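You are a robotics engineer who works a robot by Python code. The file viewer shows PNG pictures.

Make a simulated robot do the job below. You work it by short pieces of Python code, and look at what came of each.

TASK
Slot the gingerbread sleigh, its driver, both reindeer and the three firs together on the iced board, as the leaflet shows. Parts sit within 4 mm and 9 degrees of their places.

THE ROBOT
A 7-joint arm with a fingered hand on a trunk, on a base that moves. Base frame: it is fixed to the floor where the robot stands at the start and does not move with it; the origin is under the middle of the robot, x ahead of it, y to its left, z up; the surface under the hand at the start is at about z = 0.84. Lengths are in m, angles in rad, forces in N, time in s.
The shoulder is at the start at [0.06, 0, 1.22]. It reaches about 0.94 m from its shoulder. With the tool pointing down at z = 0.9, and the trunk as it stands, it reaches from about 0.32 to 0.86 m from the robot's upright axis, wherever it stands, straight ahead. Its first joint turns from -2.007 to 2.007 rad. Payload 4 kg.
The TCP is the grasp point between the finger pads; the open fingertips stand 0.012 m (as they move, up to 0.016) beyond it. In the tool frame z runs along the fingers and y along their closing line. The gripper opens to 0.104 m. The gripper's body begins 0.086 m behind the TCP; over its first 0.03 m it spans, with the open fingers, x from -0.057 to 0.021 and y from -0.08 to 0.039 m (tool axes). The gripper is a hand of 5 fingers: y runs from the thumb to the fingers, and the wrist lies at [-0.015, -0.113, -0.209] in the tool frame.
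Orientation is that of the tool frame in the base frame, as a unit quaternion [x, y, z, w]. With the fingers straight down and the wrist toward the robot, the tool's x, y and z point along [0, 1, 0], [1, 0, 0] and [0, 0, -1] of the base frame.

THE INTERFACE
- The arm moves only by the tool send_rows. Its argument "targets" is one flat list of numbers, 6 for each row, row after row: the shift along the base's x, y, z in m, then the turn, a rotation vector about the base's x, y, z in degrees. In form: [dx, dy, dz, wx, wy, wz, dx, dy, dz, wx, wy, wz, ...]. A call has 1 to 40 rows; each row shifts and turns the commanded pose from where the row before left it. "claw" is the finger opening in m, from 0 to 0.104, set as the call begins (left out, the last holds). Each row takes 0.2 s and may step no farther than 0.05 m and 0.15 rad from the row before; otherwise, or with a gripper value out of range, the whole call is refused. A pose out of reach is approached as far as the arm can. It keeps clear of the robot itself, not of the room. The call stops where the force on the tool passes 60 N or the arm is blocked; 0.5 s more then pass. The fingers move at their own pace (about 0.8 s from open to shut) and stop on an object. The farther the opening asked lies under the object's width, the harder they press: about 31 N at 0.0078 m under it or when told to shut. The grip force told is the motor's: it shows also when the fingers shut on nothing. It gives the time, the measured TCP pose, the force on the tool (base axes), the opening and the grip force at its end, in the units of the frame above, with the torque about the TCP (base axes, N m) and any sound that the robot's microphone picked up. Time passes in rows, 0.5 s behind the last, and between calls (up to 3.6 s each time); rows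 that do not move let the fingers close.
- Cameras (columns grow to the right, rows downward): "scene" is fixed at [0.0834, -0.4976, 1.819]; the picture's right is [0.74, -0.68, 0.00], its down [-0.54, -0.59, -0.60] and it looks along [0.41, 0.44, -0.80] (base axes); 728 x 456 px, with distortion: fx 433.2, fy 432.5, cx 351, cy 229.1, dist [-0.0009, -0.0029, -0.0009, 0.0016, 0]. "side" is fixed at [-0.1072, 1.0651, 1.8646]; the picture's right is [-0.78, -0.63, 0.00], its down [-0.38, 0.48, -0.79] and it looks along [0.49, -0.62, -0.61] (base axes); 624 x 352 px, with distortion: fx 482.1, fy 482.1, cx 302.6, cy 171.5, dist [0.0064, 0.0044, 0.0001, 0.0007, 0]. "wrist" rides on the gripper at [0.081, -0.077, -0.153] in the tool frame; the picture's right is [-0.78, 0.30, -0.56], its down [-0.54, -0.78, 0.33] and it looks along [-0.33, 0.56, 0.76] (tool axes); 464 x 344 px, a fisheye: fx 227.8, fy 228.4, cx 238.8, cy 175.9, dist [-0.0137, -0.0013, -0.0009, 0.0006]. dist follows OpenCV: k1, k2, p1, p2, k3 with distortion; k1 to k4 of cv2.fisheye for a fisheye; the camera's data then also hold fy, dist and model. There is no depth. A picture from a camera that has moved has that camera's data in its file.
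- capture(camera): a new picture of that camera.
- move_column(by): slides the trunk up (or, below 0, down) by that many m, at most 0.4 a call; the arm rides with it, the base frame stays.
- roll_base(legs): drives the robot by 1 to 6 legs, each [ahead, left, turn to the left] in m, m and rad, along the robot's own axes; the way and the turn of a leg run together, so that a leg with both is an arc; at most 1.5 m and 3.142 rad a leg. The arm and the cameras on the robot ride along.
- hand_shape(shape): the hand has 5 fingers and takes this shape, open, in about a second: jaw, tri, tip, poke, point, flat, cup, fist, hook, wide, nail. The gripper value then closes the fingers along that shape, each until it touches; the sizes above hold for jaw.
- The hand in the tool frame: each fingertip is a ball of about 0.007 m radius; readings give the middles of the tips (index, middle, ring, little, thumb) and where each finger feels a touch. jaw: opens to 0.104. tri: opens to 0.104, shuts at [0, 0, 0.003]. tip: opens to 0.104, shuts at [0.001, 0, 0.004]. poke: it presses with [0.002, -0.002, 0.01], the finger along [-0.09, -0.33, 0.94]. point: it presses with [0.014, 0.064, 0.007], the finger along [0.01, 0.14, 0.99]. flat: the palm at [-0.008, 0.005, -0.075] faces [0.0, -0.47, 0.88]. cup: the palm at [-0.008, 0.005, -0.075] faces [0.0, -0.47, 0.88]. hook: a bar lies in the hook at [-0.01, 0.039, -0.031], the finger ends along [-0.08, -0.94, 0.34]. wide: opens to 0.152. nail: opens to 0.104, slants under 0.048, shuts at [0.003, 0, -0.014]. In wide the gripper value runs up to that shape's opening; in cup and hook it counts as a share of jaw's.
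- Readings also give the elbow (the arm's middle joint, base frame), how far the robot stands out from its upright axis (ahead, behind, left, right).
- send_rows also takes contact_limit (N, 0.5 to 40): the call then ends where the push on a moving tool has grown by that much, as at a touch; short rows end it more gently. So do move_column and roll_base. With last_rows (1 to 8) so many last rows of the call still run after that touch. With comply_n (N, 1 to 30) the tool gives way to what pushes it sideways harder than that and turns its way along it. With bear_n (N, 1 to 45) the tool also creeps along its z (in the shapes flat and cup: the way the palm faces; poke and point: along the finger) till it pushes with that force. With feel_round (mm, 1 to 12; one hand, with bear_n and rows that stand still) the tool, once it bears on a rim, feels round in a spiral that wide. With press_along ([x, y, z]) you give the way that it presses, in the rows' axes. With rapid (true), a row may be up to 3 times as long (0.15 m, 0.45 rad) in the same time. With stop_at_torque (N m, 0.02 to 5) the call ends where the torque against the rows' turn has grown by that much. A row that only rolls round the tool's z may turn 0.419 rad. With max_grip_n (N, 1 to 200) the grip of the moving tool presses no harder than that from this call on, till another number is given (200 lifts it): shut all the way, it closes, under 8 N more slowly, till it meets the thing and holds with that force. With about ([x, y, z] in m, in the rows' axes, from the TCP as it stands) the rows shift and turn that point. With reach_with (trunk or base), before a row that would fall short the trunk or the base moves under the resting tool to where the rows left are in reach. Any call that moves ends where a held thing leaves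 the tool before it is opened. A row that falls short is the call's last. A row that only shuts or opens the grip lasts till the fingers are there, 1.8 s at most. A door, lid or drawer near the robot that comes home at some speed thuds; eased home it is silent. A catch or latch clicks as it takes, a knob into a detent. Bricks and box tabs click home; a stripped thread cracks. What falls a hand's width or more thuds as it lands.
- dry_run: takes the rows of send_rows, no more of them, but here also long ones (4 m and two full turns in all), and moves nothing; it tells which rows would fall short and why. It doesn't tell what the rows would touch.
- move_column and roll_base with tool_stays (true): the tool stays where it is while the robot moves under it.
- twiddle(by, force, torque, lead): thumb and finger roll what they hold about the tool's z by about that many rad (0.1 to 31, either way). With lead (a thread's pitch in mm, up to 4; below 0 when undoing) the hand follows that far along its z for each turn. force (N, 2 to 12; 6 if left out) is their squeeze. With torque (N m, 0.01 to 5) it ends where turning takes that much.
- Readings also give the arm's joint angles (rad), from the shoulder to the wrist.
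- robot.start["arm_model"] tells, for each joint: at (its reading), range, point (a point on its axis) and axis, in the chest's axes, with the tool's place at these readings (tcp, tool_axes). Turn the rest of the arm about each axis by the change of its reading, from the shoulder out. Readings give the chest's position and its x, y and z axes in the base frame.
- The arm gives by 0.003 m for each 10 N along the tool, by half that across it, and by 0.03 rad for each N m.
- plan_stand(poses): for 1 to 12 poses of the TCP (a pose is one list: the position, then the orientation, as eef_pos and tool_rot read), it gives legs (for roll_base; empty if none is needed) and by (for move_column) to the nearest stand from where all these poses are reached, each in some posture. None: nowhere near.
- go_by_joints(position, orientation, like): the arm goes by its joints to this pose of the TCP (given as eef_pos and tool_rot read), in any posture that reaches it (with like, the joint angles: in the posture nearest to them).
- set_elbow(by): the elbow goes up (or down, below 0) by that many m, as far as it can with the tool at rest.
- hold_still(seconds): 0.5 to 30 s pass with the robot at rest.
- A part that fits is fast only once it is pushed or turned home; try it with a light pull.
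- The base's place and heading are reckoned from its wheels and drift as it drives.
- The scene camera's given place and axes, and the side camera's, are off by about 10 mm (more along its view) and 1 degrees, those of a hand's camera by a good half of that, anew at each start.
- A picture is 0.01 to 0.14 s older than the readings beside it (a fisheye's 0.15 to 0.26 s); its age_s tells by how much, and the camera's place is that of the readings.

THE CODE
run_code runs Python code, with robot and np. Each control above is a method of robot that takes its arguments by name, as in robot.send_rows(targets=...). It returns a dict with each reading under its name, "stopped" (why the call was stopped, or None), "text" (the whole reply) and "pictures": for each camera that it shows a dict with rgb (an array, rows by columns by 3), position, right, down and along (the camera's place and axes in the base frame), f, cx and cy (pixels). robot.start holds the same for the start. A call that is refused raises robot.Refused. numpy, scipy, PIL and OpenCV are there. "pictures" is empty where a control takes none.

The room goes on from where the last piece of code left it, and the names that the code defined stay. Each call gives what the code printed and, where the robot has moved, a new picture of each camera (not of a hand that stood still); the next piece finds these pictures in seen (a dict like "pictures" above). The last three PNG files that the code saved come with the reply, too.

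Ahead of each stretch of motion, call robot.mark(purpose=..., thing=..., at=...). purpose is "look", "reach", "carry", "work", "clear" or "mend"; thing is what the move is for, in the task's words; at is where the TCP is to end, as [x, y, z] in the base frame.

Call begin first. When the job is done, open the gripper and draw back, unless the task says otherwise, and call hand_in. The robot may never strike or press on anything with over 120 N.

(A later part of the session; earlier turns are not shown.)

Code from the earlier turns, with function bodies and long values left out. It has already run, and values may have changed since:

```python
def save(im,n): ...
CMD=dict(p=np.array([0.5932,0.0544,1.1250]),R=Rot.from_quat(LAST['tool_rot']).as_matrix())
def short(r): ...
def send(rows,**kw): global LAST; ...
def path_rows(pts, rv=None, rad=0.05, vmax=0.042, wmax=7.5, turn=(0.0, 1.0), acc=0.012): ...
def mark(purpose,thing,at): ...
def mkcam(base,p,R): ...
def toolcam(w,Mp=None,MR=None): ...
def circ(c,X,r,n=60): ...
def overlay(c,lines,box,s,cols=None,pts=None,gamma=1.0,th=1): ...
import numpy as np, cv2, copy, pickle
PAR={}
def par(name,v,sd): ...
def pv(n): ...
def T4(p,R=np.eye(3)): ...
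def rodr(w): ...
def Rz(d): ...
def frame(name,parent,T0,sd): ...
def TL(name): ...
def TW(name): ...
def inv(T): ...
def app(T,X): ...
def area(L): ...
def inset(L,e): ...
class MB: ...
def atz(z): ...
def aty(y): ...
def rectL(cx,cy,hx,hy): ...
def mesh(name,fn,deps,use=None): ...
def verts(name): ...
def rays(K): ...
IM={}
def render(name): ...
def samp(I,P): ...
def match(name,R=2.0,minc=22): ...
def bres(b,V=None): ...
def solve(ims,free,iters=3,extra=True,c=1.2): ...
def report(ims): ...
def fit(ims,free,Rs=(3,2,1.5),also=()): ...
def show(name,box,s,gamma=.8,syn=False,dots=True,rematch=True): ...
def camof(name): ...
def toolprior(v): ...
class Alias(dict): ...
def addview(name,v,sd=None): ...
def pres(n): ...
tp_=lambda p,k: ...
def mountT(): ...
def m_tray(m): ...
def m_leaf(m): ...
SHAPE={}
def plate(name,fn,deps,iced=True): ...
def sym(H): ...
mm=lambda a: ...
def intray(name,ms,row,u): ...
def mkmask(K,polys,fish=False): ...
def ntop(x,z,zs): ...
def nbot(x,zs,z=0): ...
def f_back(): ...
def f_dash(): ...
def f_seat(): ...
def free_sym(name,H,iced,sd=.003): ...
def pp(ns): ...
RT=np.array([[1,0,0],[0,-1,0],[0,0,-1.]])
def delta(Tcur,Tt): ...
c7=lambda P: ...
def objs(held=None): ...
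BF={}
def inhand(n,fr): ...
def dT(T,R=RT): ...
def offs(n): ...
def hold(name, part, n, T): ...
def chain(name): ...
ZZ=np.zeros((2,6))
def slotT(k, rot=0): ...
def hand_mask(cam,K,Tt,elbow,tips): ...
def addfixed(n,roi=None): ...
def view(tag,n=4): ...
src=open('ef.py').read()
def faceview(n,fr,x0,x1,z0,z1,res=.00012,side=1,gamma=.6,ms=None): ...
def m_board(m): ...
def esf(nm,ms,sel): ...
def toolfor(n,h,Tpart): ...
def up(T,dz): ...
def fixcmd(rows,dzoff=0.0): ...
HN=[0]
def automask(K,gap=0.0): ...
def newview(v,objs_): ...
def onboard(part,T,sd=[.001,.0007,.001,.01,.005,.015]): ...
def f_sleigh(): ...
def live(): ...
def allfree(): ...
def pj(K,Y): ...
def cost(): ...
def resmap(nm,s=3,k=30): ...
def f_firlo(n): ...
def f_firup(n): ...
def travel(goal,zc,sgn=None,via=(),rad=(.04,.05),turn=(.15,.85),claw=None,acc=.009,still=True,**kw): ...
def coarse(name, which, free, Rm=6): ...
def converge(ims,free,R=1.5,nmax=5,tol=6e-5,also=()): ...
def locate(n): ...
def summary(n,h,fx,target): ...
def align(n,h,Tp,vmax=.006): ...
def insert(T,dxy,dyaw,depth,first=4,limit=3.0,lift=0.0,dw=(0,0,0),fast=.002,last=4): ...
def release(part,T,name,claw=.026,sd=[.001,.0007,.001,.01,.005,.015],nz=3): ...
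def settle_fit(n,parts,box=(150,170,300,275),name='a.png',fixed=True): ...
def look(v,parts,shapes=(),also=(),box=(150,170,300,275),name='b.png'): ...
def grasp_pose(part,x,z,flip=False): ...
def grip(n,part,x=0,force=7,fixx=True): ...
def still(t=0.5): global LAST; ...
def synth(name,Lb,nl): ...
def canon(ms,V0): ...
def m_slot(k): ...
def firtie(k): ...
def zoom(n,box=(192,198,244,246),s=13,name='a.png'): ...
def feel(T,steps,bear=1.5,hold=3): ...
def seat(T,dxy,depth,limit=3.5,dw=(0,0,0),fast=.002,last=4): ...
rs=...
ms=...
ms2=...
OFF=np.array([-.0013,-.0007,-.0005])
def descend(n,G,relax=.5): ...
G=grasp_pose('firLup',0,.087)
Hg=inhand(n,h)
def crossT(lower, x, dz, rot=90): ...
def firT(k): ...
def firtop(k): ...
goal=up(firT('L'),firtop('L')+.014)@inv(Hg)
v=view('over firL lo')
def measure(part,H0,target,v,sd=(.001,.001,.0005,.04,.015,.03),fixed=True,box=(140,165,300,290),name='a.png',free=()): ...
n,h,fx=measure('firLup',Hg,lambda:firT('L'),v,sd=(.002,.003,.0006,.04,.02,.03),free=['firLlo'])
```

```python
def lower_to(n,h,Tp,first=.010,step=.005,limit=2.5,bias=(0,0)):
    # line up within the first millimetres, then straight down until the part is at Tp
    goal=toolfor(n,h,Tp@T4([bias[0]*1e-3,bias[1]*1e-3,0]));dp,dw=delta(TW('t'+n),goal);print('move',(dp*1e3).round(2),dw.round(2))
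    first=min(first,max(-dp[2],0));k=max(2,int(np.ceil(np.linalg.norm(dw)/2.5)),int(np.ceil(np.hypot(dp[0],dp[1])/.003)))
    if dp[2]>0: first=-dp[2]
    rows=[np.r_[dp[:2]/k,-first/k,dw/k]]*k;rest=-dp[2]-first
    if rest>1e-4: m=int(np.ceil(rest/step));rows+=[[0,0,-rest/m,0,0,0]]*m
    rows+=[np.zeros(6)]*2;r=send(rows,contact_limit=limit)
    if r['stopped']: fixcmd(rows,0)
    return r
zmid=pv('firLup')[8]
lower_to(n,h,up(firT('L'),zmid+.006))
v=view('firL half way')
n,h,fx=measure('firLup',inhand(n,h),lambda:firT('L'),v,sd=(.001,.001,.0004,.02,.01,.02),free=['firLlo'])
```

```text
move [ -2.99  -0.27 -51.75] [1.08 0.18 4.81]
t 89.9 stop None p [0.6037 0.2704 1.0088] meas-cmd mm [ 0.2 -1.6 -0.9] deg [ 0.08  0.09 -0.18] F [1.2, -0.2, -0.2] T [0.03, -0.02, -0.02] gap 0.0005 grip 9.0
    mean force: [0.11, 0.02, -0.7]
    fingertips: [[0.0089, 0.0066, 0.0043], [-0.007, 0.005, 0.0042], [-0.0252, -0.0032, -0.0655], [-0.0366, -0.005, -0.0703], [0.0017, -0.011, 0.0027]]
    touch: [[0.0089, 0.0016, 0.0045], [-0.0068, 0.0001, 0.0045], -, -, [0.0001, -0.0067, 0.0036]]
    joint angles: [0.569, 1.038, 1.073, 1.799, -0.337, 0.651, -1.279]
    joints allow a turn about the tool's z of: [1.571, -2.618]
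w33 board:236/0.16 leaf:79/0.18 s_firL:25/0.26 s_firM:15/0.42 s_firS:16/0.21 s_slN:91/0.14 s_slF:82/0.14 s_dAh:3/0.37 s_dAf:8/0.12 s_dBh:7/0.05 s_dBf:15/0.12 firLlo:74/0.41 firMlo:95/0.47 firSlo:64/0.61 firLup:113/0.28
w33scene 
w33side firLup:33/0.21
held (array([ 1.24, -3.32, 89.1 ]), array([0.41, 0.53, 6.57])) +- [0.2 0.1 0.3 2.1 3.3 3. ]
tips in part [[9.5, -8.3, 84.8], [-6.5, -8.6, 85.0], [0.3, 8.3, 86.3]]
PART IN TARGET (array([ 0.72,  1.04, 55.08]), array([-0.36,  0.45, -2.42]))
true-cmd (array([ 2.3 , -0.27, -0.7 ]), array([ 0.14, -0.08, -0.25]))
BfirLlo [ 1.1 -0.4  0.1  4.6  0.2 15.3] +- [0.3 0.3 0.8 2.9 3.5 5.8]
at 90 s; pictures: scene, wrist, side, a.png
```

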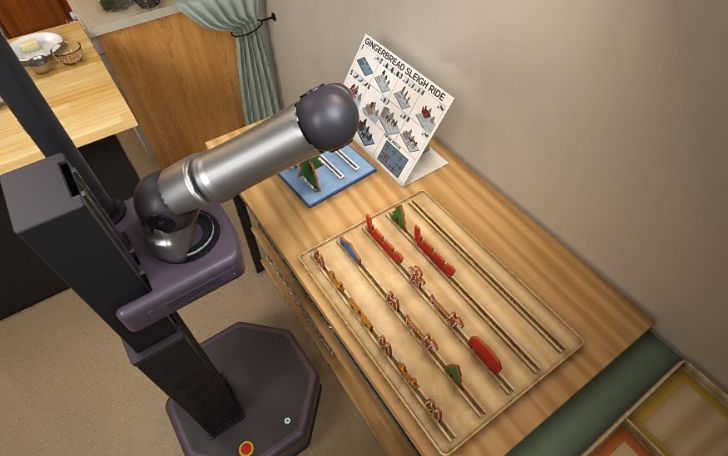

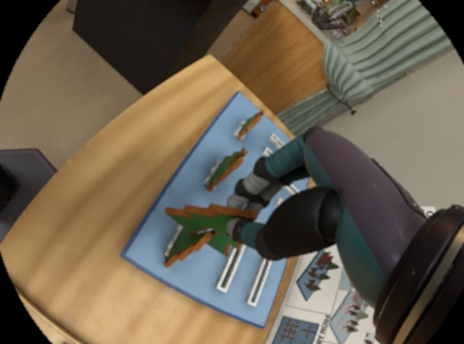

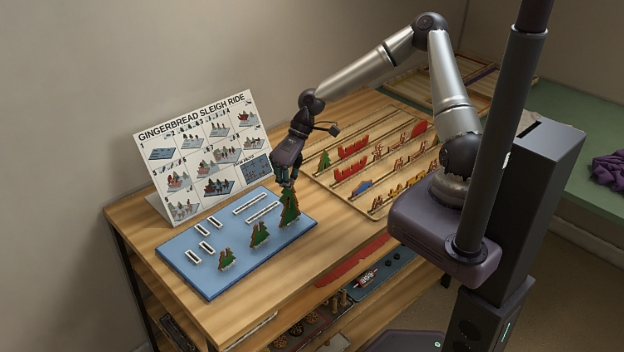

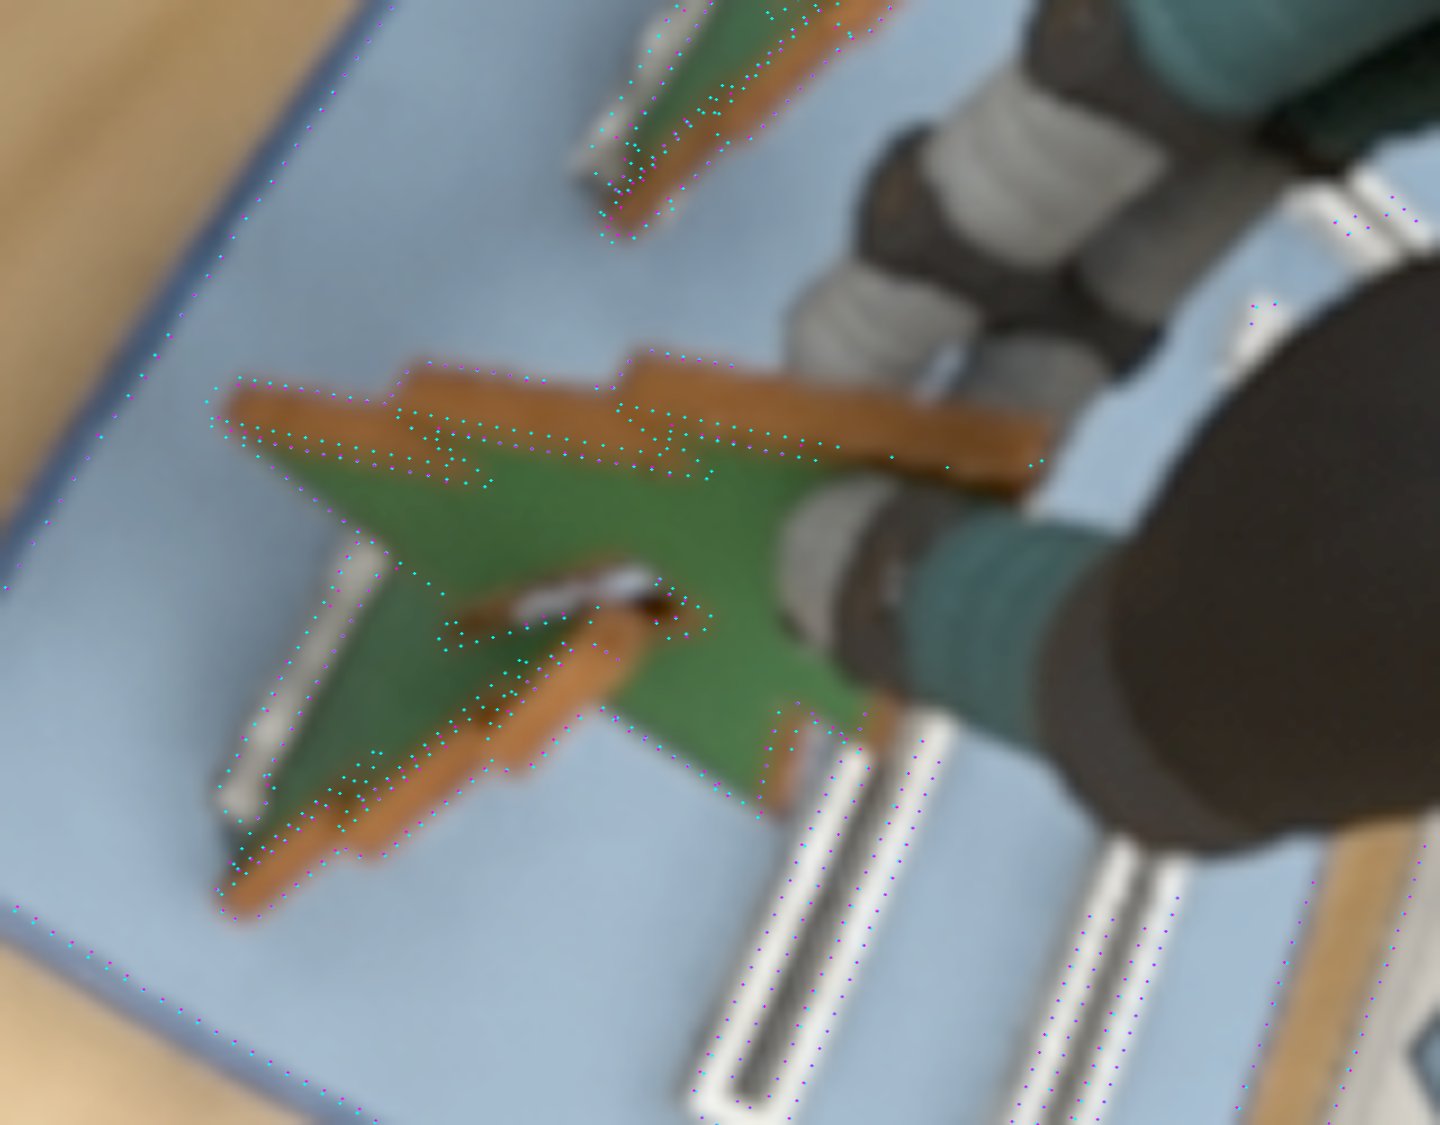

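```python
import inspect, time
summary(n,h,[],firT('L'))
for k in ['firLlo','firLup','firMlo','firMup','firSlo','firSup']: print(k,(pv(k)*1e3).round(1)); print((SHAPE[k]()*1e3).round(1).tolist())
print(CMD,OFF,RT)
save(show(n,(140,165,300,290),9,gamma=.7,rematch=False),'a.png')
save(cv2.resize(IM[n]['K']['rgb'],None,fx=3,fy=3,interpolation=cv2.INTER_CUBIC),'b.png')
```

```text
w33 board:236/0.16 leaf:79/0.18 s_firL:25/0.26 s_firM:15/0.42 s_firS:16/0.21 s_slN:91/0.14 s_slF:82/0.14 s_dAh:3/0.37 s_dAf:8/0.12 s_dBh:7/0.05 s_dBf:15/0.12 firLlo:74/0.41 firMlo:95/0.47 firSlo:64/0.61 firLup:113/0.28
held (array([ 1.24, -3.32, 89.1 ]), array([0.41, 0.53, 6.57])) +- [0.2 0.1 0.3 2.1 3.3 3. ]
tips in part [[9.5, -8.3, 84.8], [-6.5, -8.6, 85.0], [0.3, 8.3, 86.3]]
PART IN TARGET (array([ 0.72,  1.04, 55.08]), array([-0.36,  0.45, -2.42]))
true-cmd (array([ 2.3 , -0.27, -0.7 ]), array([ 0.14, -0.08, -0.25]))
firLlo [ 25.7  11.9  45.5  51.1  24.3  35.3  85.5  14.7  24.1 100.3  10.5  55.5]
[[25.7, 0.0], [25.7, 11.9], [45.5, 11.9], [24.3, 51.1], [35.3, 51.1], [14.7, 85.5], [24.1, 85.5], [10.5, 100.3], [4.6, 100.3], [4.6, 55.5], [-4.6, 55.5], [-4.6, 100.3], [-10.5, 100.3], [-24.1, 85.5], [-14.7, 85.5], [-35.3, 51.1], [-24.3, 51.1], [-45.5, 11.9], [-25.7, 11.9], [-25.7, 0.0]]
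firLup [ 46.5  39.2  23.9  35.   73.   15.2  24.2 107.8  45.1]
[[4.6, 45.1], [4.6, 0.0], [46.5, 0.0], [23.9, 39.2], [35.0, 39.2], [15.2, 73.0], [24.2, 73.0], [0.0, 107.8], [-24.2, 73.0], [-15.2, 73.0], [-35.0, 39.2], [-23.9, 39.2], [-46.5, 0.0], [-4.6, 0.0], [-4.6, 45.1]]
firMlo [21.  12.1 37.6 43.6 20.3 29.  71.5 12.4 19.2 81.3  9.9 45.5]
[[21.0, 0.0], [21.0, 12.1], [37.6, 12.1], [20.3, 43.6], [29.0, 43.6], [12.4, 71.5], [19.2, 71.5], [9.9, 81.3], [4.6, 81.3], [4.6, 45.5], [-4.6, 45.5], [-4.6, 81.3], [-9.9, 81.3], [-19.2, 71.5], [-12.4, 71.5], [-29.0, 43.6], [-20.3, 43.6], [-37.6, 12.1], [-21.0, 12.1], [-21.0, 0.0]]
firMup [37.  32.  19.8 28.6 59.9 12.  19.5 89.4 35.8]
[[4.6, 35.8], [4.6, 0.0], [37.0, 0.0], [19.8, 32.0], [28.6, 32.0], [12.0, 59.9], [19.5, 59.9], [0.0, 89.4], [-19.5, 59.9], [-12.0, 59.9], [-28.6, 32.0], [-19.8, 32.0], [-37.0, 0.0], [-4.6, 0.0], [-4.6, 35.8]]
firSlo [17.1 12.5 30.  37.8 15.7 22.9 61.8 10.9 15.6 67.7  6.6 38.9]
[[17.1, 0.0], [17.1, 12.5], [30.0, 12.5], [15.7, 37.8], [22.9, 37.8], [10.9, 61.8], [15.6, 61.8], [6.6, 67.7], [4.6, 67.7], [4.6, 38.9], [-4.6, 38.9], [-4.6, 67.7], [-6.6, 67.7], [-15.6, 61.8], [-10.9, 61.8], [-22.9, 37.8], [-15.7, 37.8], [-30.0, 12.5], [-17.1, 12.5], [-17.1, 0.0]]
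firSup [30.3 26.1 18.1 23.1 48.7 10.2 15.9 73.7 28.7]
[[4.6, 28.7], [4.6, 0.0], [30.3, 0.0], [18.1, 26.1], [23.1, 26.1], [10.2, 48.7], [15.9, 48.7], [0.0, 73.7], [-15.9, 48.7], [-10.2, 48.7], [-23.1, 26.1], [-18.1, 26.1], [-30.3, 0.0], [-4.6, 0.0], [-4.6, 28.7]]
{'p': array([0.603532  , 0.27196829, 1.00970151]), 'R': array([[-0.9999326 , -0.00129061,  0.01153844],
       [-0.00116895,  0.99994372,  0.01054432],
       [-0.0115514 ,  0.01053012, -0.99987783]])} [-0.0013 -0.0007 -0.0005] [[ 1.  0.  0.]
 [ 0. -1.  0.]
 [ 0.  0. -1.]]
at 90 s; pictures: a.png, b.png
```

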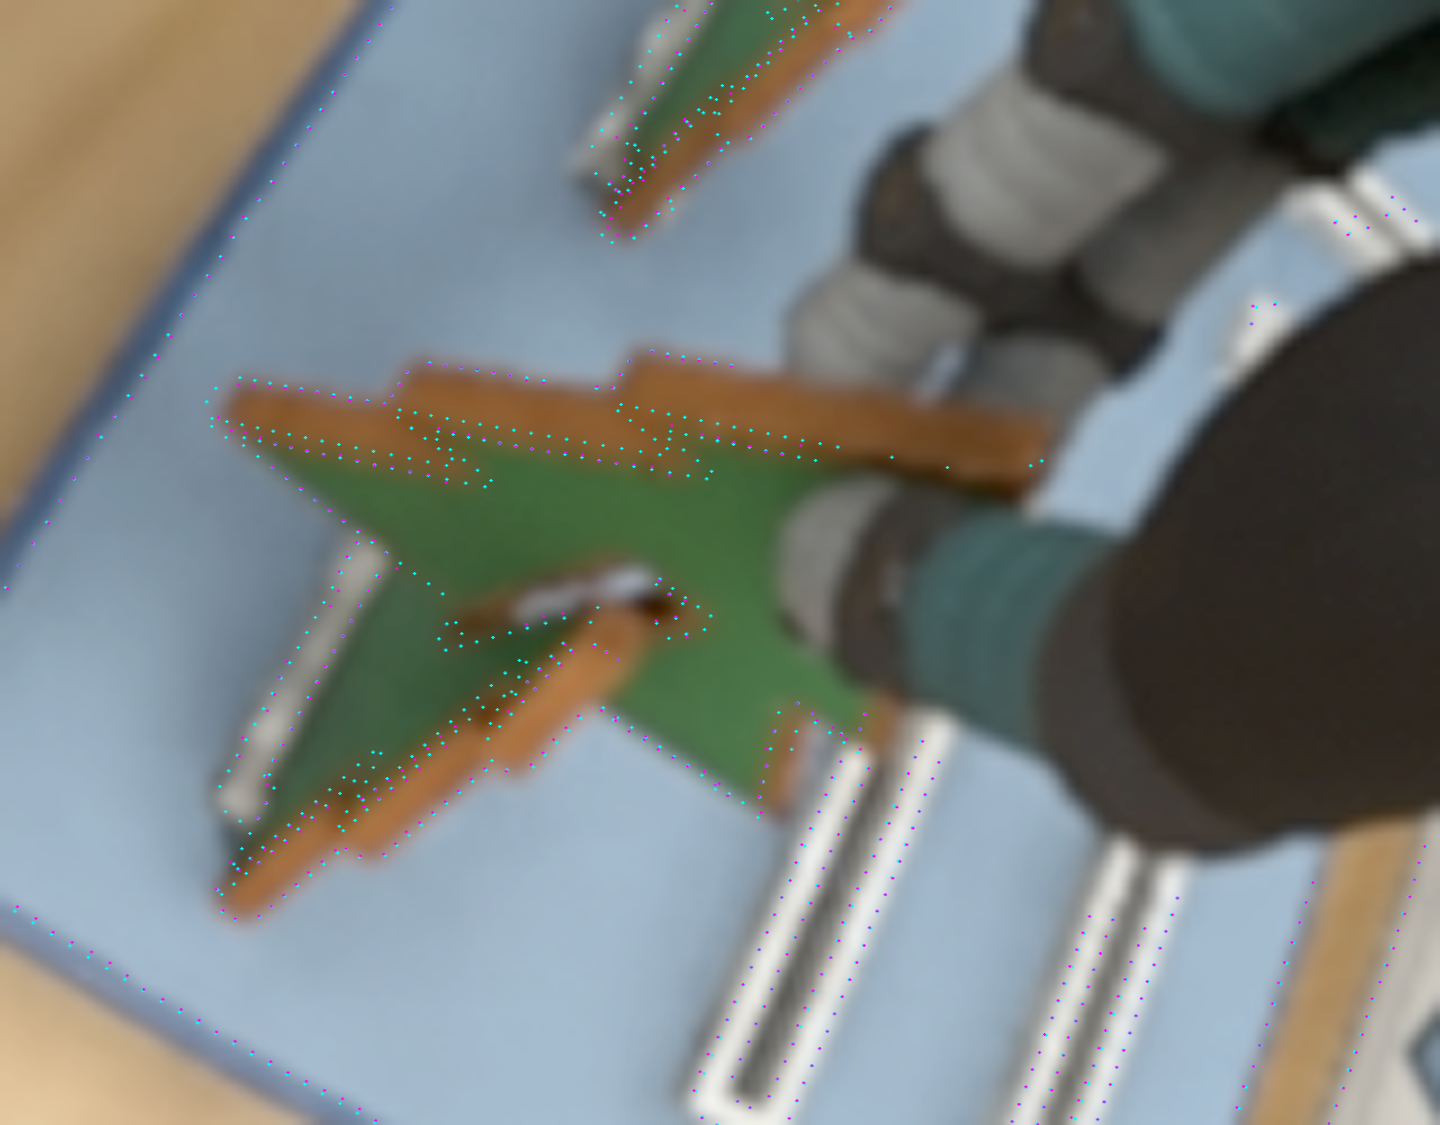

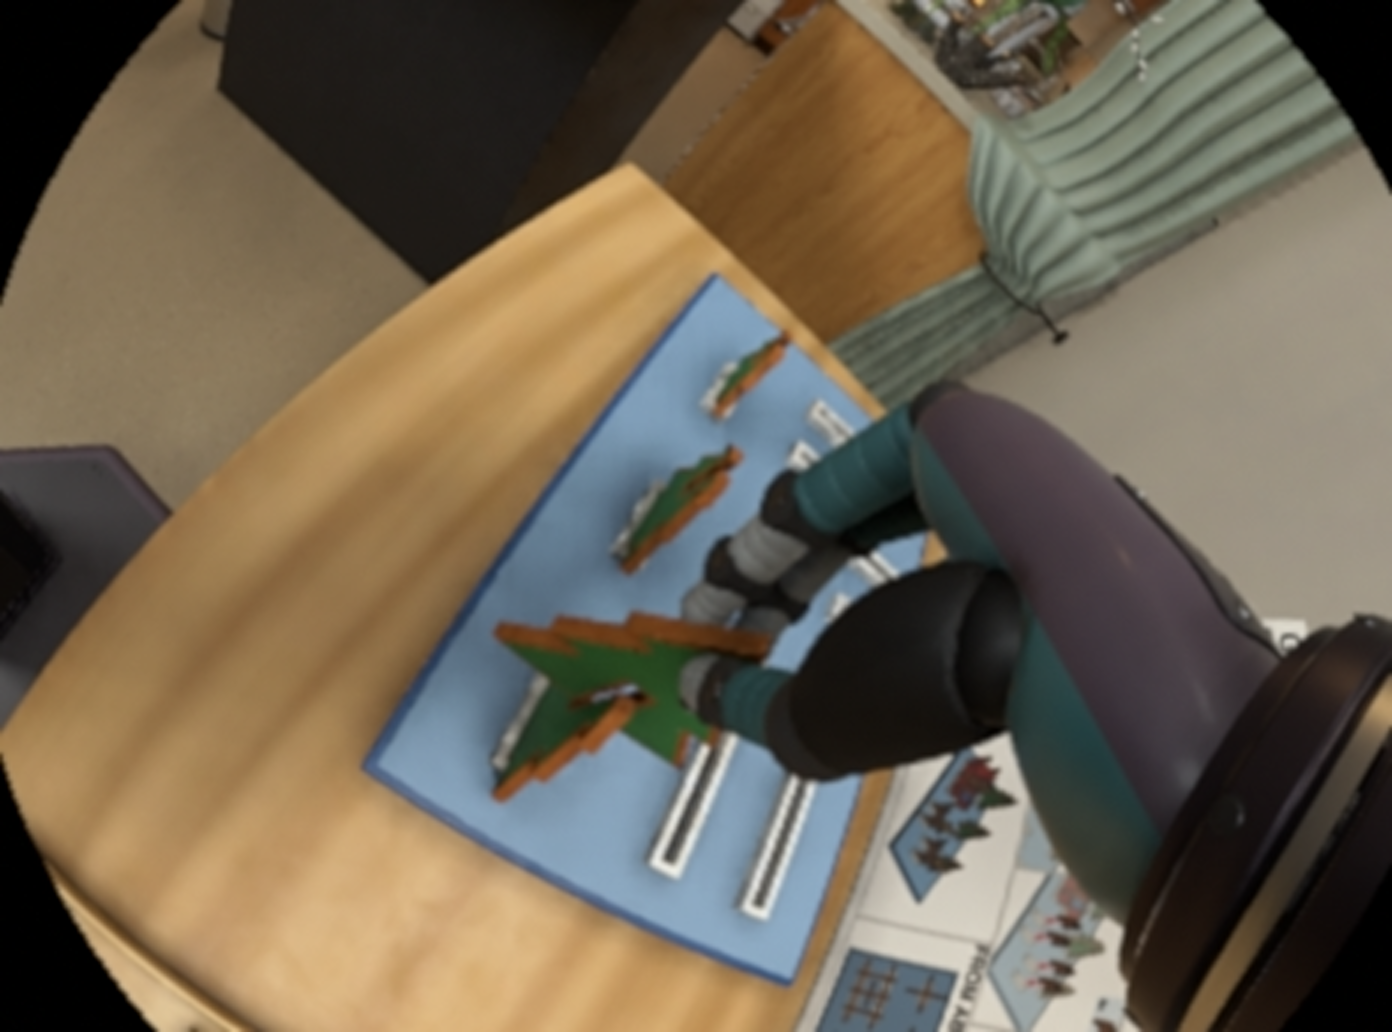

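```python
T=firT('L');dp=T[:3,:3]@np.array([-.4,-.8,0])*1e-3
rows=[np.r_[dp[:2],-.001,0,0,1.5],[0,0,-.001,0,0,0]]+[[0,0,-.0015,0,0,0]]*7+[[0,0,-.004,0,0,0]]*6+[[0,0,-.002,0,0,0]]*2+[np.zeros(6)]*2
mark('work','large fir, upper half',CMD['p']+[0,0,-.0405])
r=send(rows,contact_limit=3)
if r['stopped']: fixcmd(rows,0)
H=inhand(n,h);v=view('firLup down');n,h,fx=measure('firLup',H,lambda:firT('L'),v,sd=(.0005,.0005,.0004,.02,.01,.02),free=['firLlo'])
```

```text
t 93.9 stop None p [0.6036 0.2703 0.969 ] meas-cmd mm [-0.4 -2.4 -0.2] deg [ 0.07  0.08 -0.08] F [-0.3, 0.4, -0.9] T [0.01, 0.01, 0.0] gap 0.0001 grip 8.5
    mean force: [0.34, 0.44, -0.31]
    fingertips: [[0.0089, 0.0066, 0.0043], [-0.007, 0.005, 0.0042], [-0.0252, -0.0032, -0.0655], [-0.0366, -0.005, -0.0703], [0.001, -0.0119, 0.0036]]
    touch: [[0.0104, 0.002, 0.0038], [-0.0064, 0.0006, 0.0039], -, -, [0.0, -0.0061, 0.0032]]
    joint angles: [0.532, 1.124, 1.012, 1.78, -0.38, 0.611, -1.326]
    joints allow a turn about the tool's z of: [6.283, -2.618]
w34 board:248/0.14 leaf:78/0.22 s_firL:19/0.32 s_firM:25/0.21 s_firS:16/0.17 s_slN:76/0.11 s_slF:95/0.14 s_dAf:2/0.13 s_dBh:3/0.14 s_dBf:12/0.13 firLlo:70/0.50 firMlo:87/0.41 firSlo:63/0.52 firLup:99/0.45
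w34scene firLup:2/0.86
w34side firLup:26/0.44
held (array([ 0.53, -2.94, 89.11]), array([ 0.41, -0.06,  6.57])) +- [0.2 0.2 0.3 2.7 3.9 3.3]
tips in part [[9.3, -7.9, 84.9], [-6.7, -8.1, 85.0], [-0.7, 9.6, 85.4]]
PART IN TARGET (array([ 1.14,  0.25, 13.55]), array([-0.23,  1.26, -0.37]))
true-cmd (array([ 1.11, -1.04, -1.7 ]), array([ 0.09, -0.04, -0.1 ]))
BfirLlo [ 0.7 -0.8  0.1  9.3 -1.5  8.2] +- [0.3 0.3 0.8 3.  4.1 6. ]
at 94 s; pictures: scene, wrist, side, a.png
```

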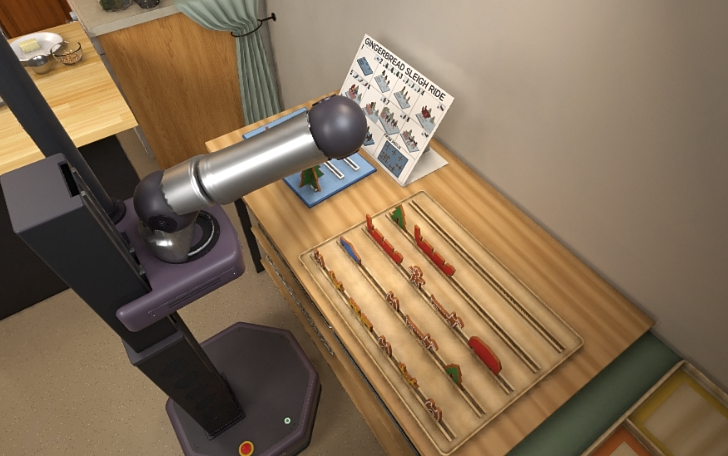

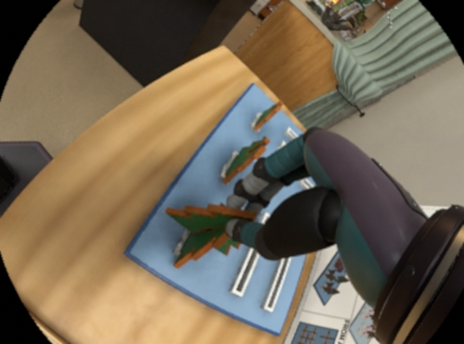

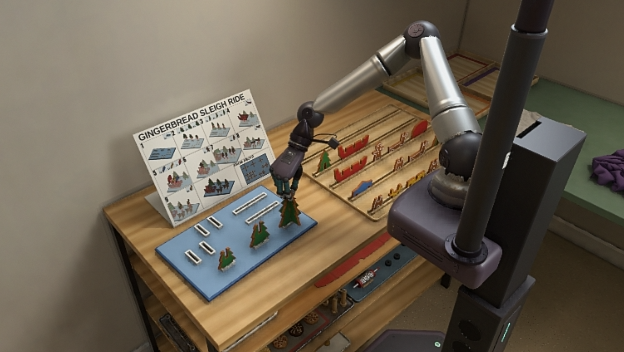

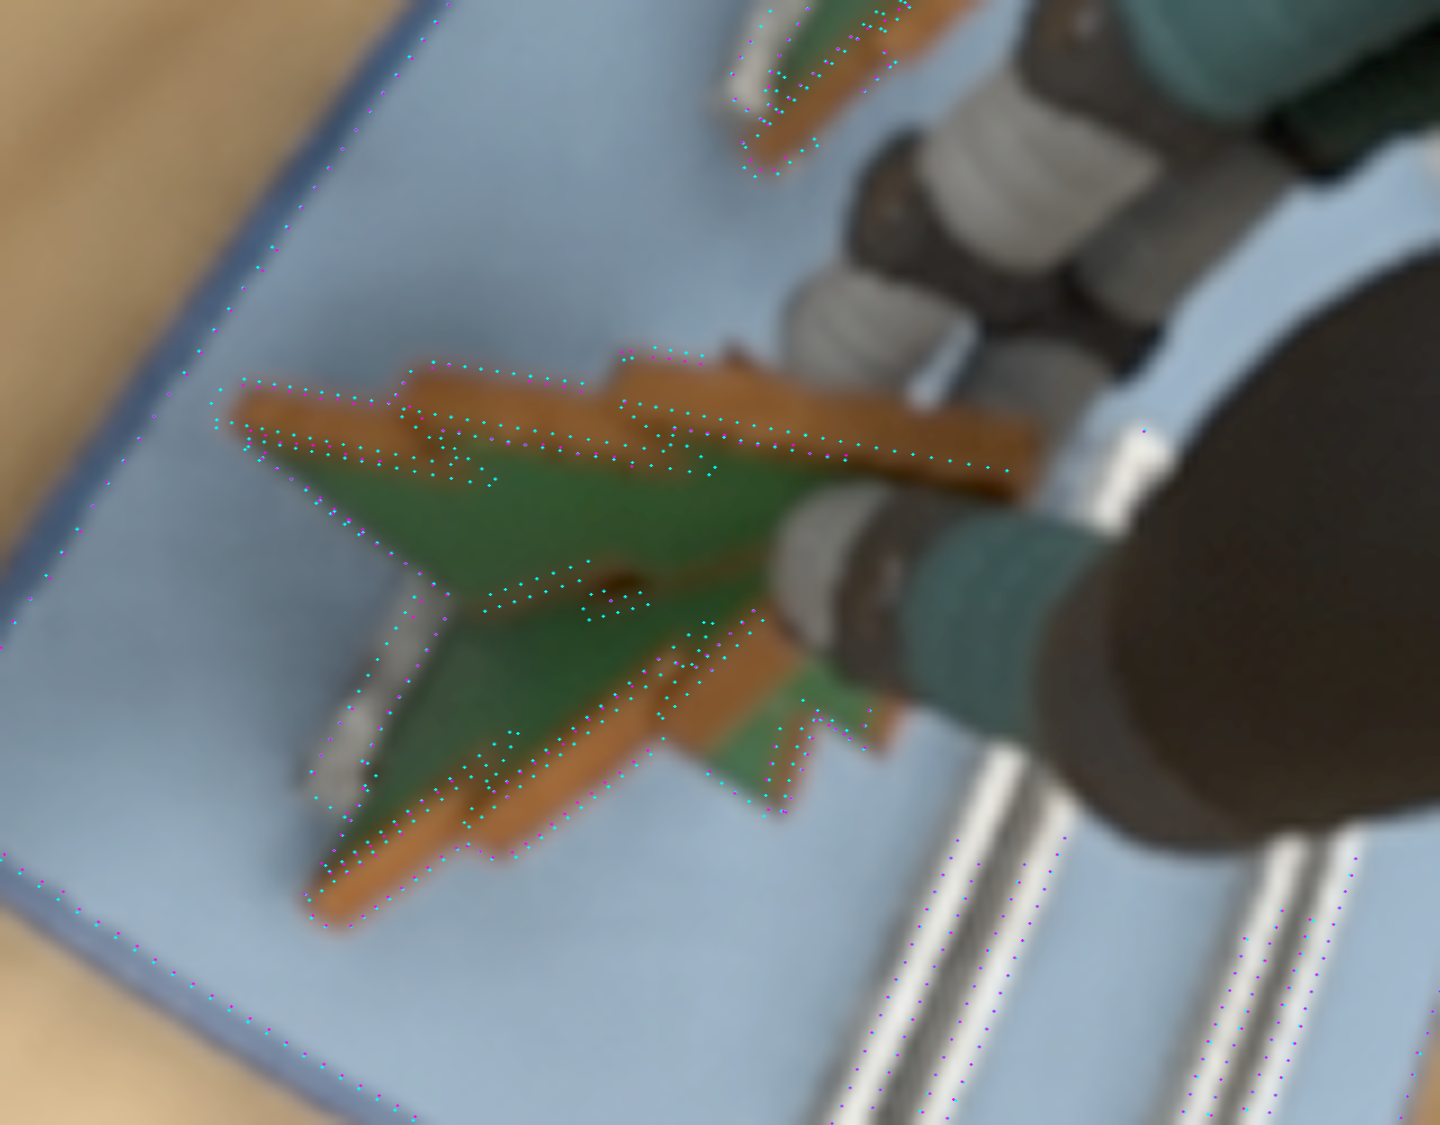

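```python
n=release('firLup',firT('L'),'large fir, upper half',sd=[.001,.001,.004,.02,.02,.04])
settle_fit(n,['firLup','firLlo'],box=(140,165,300,290))
print(dT(inv(firT('L'))@TW('BfirLup'),np.eye(3)))
```

```text
t 95.5 stop None p [0.6036 0.2702 0.9692] meas-cmd mm [-0.4 -2.5 -0. ] deg [ 0.07  0.08 -0.08] F [0.2, -0.7, 0.3] T [0.02, 0.01, -0.01] gap 0.0243 grip 0.1
    mean force: [-0.31, -0.08, 0.02]
    fingertips: [[0.0091, 0.0206, 0.0039], [-0.008, 0.0202, 0.0041], [-0.0251, -0.0071, -0.0559], [-0.0363, -0.0084, -0.0623], [0.0002, -0.0205, 0.0025]]
    joint angles: [0.534, 1.124, 1.012, 1.78, -0.38, 0.611, -1.326]
    joints allow a turn about the tool's z of: [6.283, -2.618]
w35 board:244/0.17 leaf:75/0.18 s_firL:15/0.25 s_firM:27/0.24 s_firS:17/0.41 s_slN:72/0.12 s_slF:71/0.15 s_dAf:7/0.12 s_dBf:8/0.21 firLlo:94/0.49 firMlo:65/0.54 firSlo:61/0.63 firLup:111/0.60
true-cmd (array([ 1.35, -1.23, -1.48]), array([ 0.1 ,  0.01, -0.11]))
BfirLup [  2.1   0.7   4.7   4.8   1.6 -32.5] +- [0.2 0.2 0.3 2.1 2.5 4.2]
BfirLlo [-0.1 -0.4  2.5  2.9 -4.2  3.4] +- [0.3 0.2 0.4 2.9 3.3 3.5]
(array([ 1.56, -0.01,  2.34]), array([ 0.44, -0.28, -1.58]))
at 96 s; pictures: scene, wrist, side, a.png
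```

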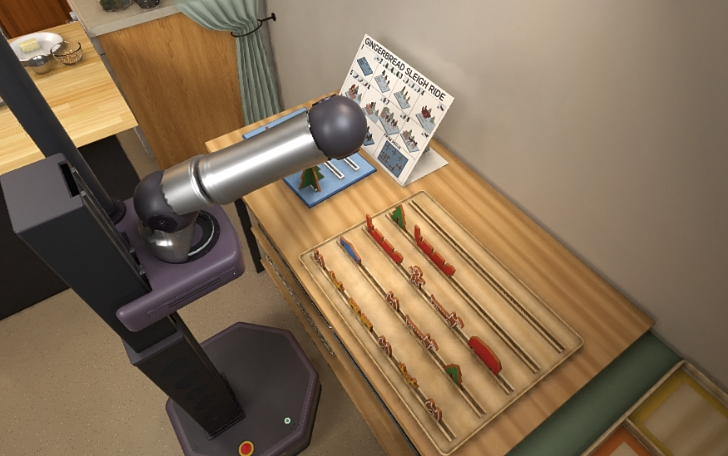

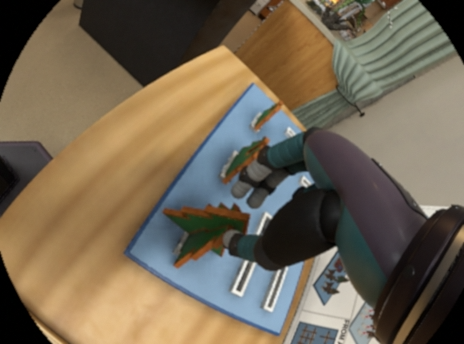

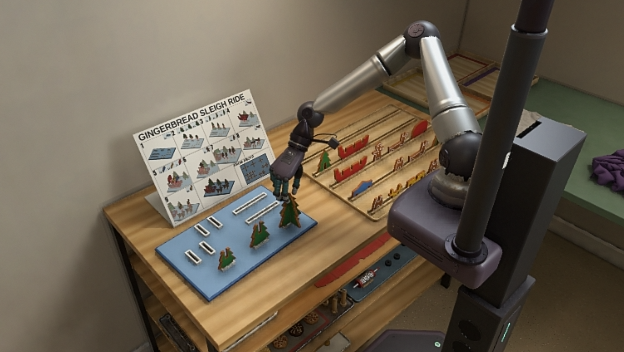

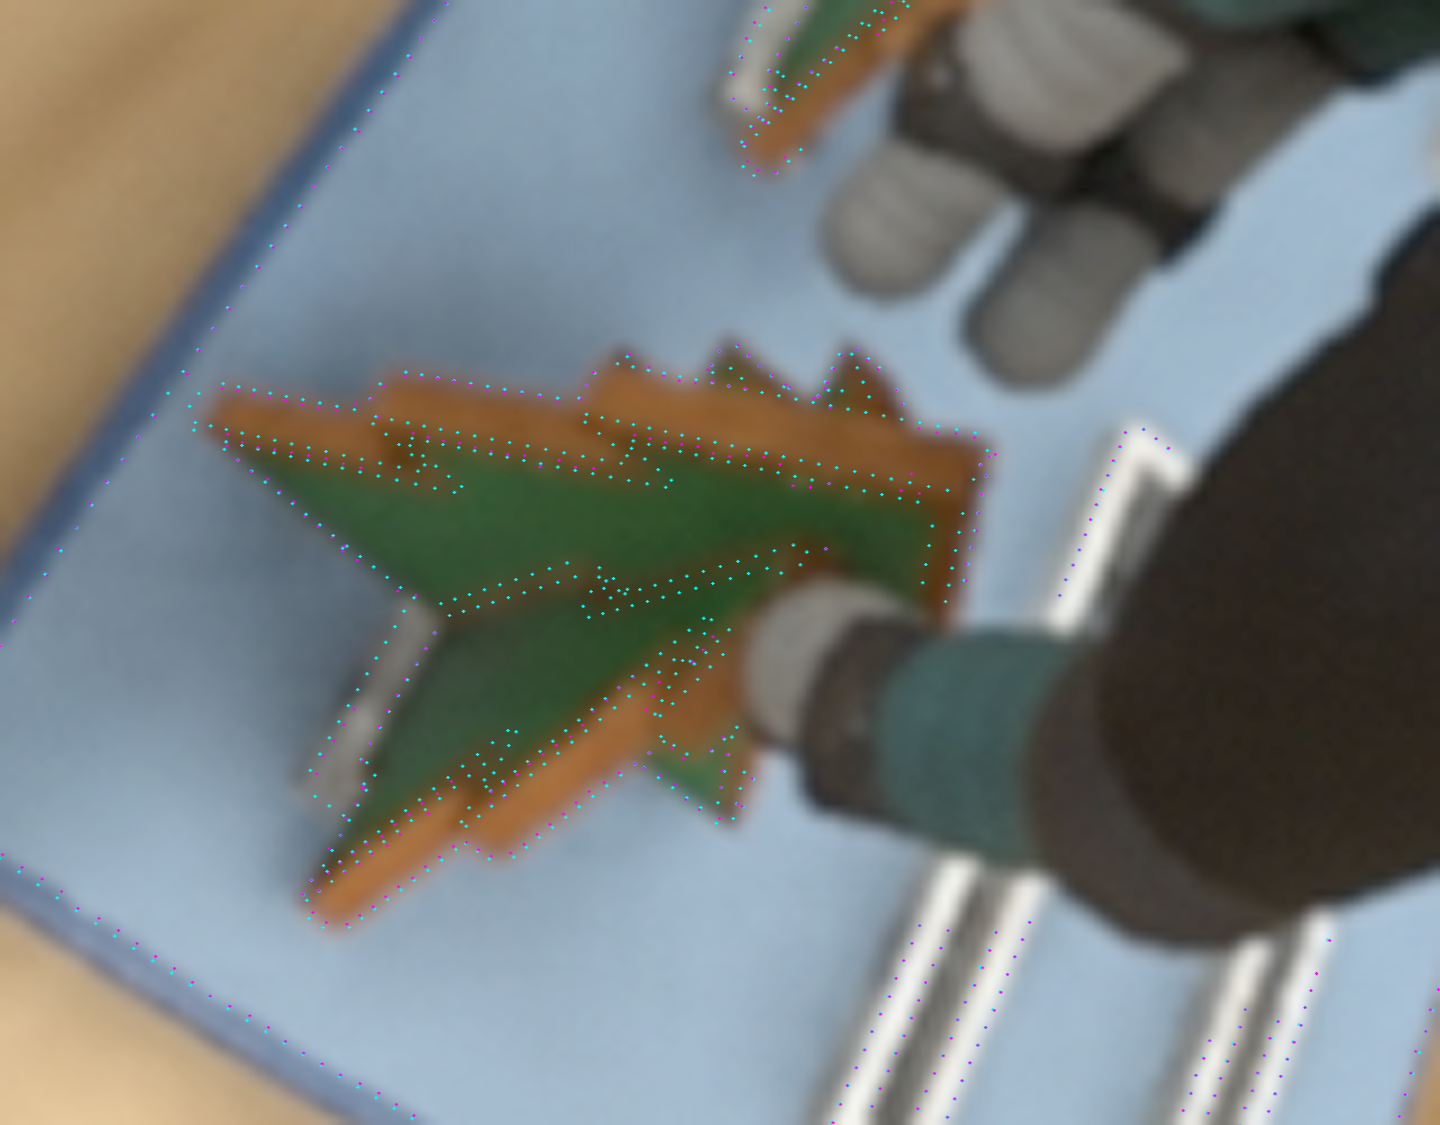

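```python
G=grasp_pose('firMup',0,.071);print(G[:3,3],CMD['p'])
mark('reach','medium fir, upper half',G[:3,3])
travel(up(G,.055),1.03,rad=(.03,.05),turn=(.2,.85))
v=view('over firMup');n=look(v,['firMup','slB','slA'],box=(130,150,310,285))
```

```text
[ 0.69179401 -0.01182617  0.92335907] [0.60399117 0.27273585 0.96920151]
rows 26
t 101.2 stop None p [ 0.6932 -0.0114  0.9762] meas-cmd mm [ 0.1 -0.3 -2.7] deg [-0.01 -0.16  0.05] F [0.1, 0.5, 0.2] T [0.0, 0.0, -0.03] gap 0.0243 grip 0.1
    mean force: [0.03, -0.08, -0.01]
    fingertips: [[0.0091, 0.0206, 0.0039], [-0.008, 0.0202, 0.0041], [-0.0251, -0.0071, -0.0559], [-0.0363, -0.0084, -0.0623], [0.0002, -0.0205, 0.0025]]
    joint angles: [0.396, 0.744, 0.243, 1.847, 0.126, -0.07, -0.384]
    joints allow a turn about the tool's z of: [3.491, -3.316]
w36 board:99/0.13 tray:560/0.24 leaf:240/0.12 s_slN:45/0.14 s_slF:87/0.18 firMup:112/0.26 sleigh:158/0.28 sleigh:94/0.27
true-cmd (array([-0.32, -0.65, -1.06]), array([-0.1 , -0.14, -0.02]))
TfirMup [-0.1 -0.2  0.  -1.9  0.  -0.4] +- [0.1 0.1 0.  2.3 0.  3. ]
TslB [ 1.9 -0.2  0.  -3.2  0.  -0.9] +- [0.2 0.2 0.  4.  0.  1.8]
TslA [-0.2 -0.5  0.  -3.2  0.  -1.2] +- [0.1 0.1 0.  2.9 0.  1. ]
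at 101 s; pictures: scene, wrist, side, b.png
```

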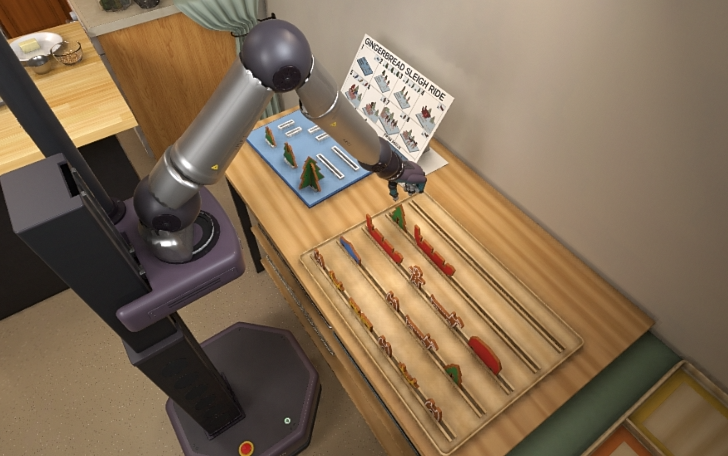

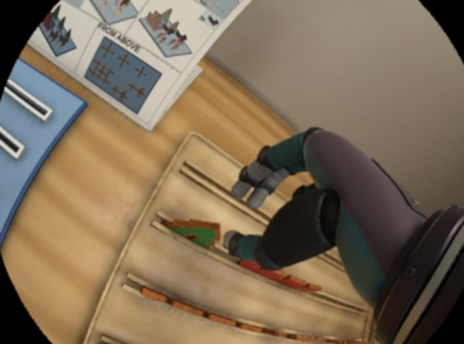

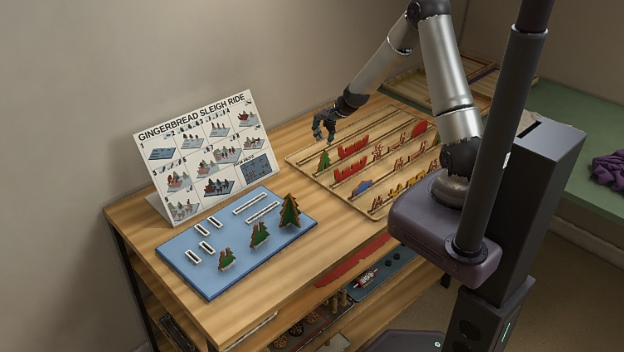

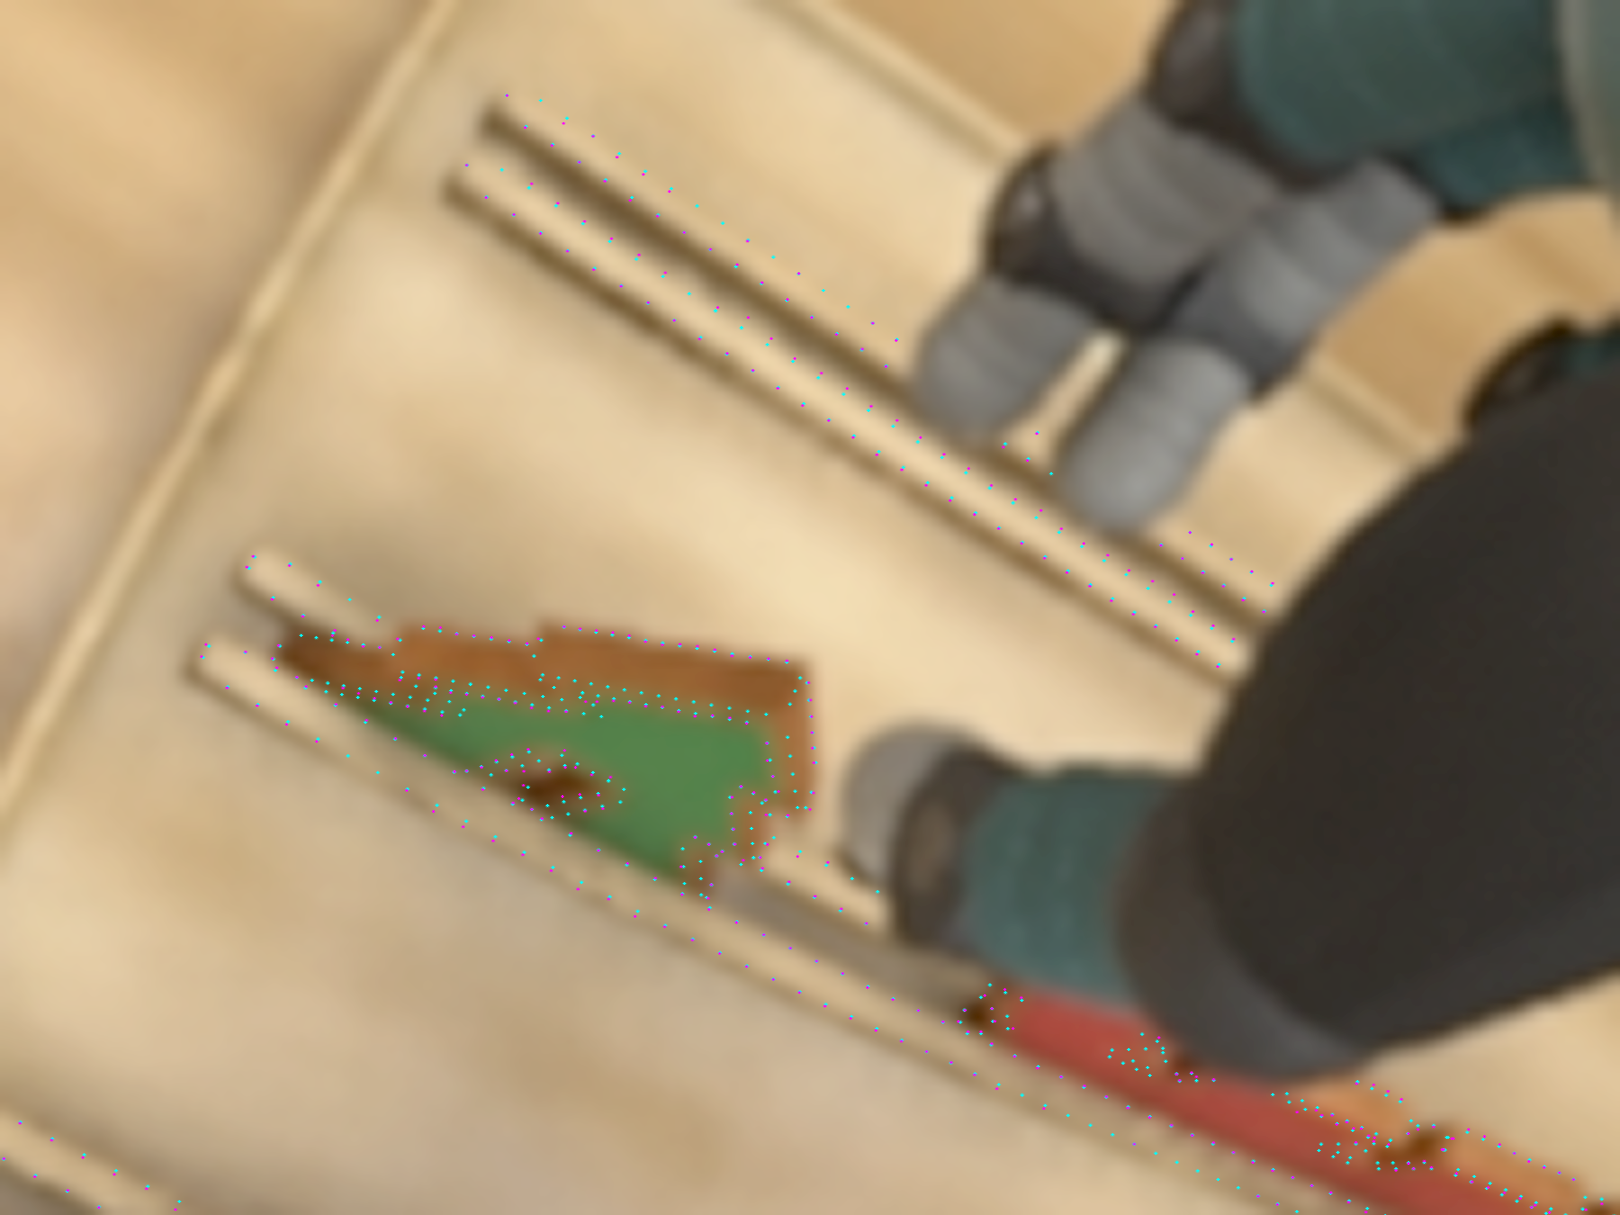

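```python
G=grasp_pose('firMup',-.0005,.0705);descend(n,G)
v=view('at firMup');n=look(v,['firMup'],box=(150,170,300,275))
H=inhand(n,'TfirMup');print(dT(H))
```

```text
down [ -0.8  -0.5 -54.9] [0.1  0.14 0.  ]
t 102.5 stop None p [ 0.6919 -0.0125  0.9234] meas-cmd mm [-0.4 -0.9 -0.5] deg [-0.1  -0.14  0.05] F [-0.1, 0.3, 0.6] T [0.01, -0.02, 0.0] gap 0.0243 grip 0.1
    mean force: [0.15, -0.36, 0.32]
    fingertips: [[0.0091, 0.0206, 0.0039], [-0.008, 0.0202, 0.0041], [-0.0251, -0.0071, -0.0559], [-0.0363, -0.0084, -0.0623], [0.0002, -0.0205, 0.0025]]
    joint angles: [0.408, 0.885, 0.251, 1.822, 0.094, -0.176, -0.394]
    joints allow a turn about the tool's z of: [3.491, -3.316]
w37 board:88/0.09 tray:353/0.24 leaf:240/0.12 s_slN:17/0.17 s_slF:56/0.14 firMup:125/0.30 sleigh:177/0.36 sleigh:98/0.32
true-cmd (array([-1.57, -1.29,  1.15]), array([-0.1 , -0.04, -0.05]))
TfirMup [-0.4 -0.3  0.   1.   0.  -1.9] +- [0.1 0.1 0.  2.  0.  2.9]
(array([ 0.96,  0.31, 76.32]), array([-0.16,  0.04,  0.05]))
at 103 s; pictures: scene, wrist, side, b.png
```

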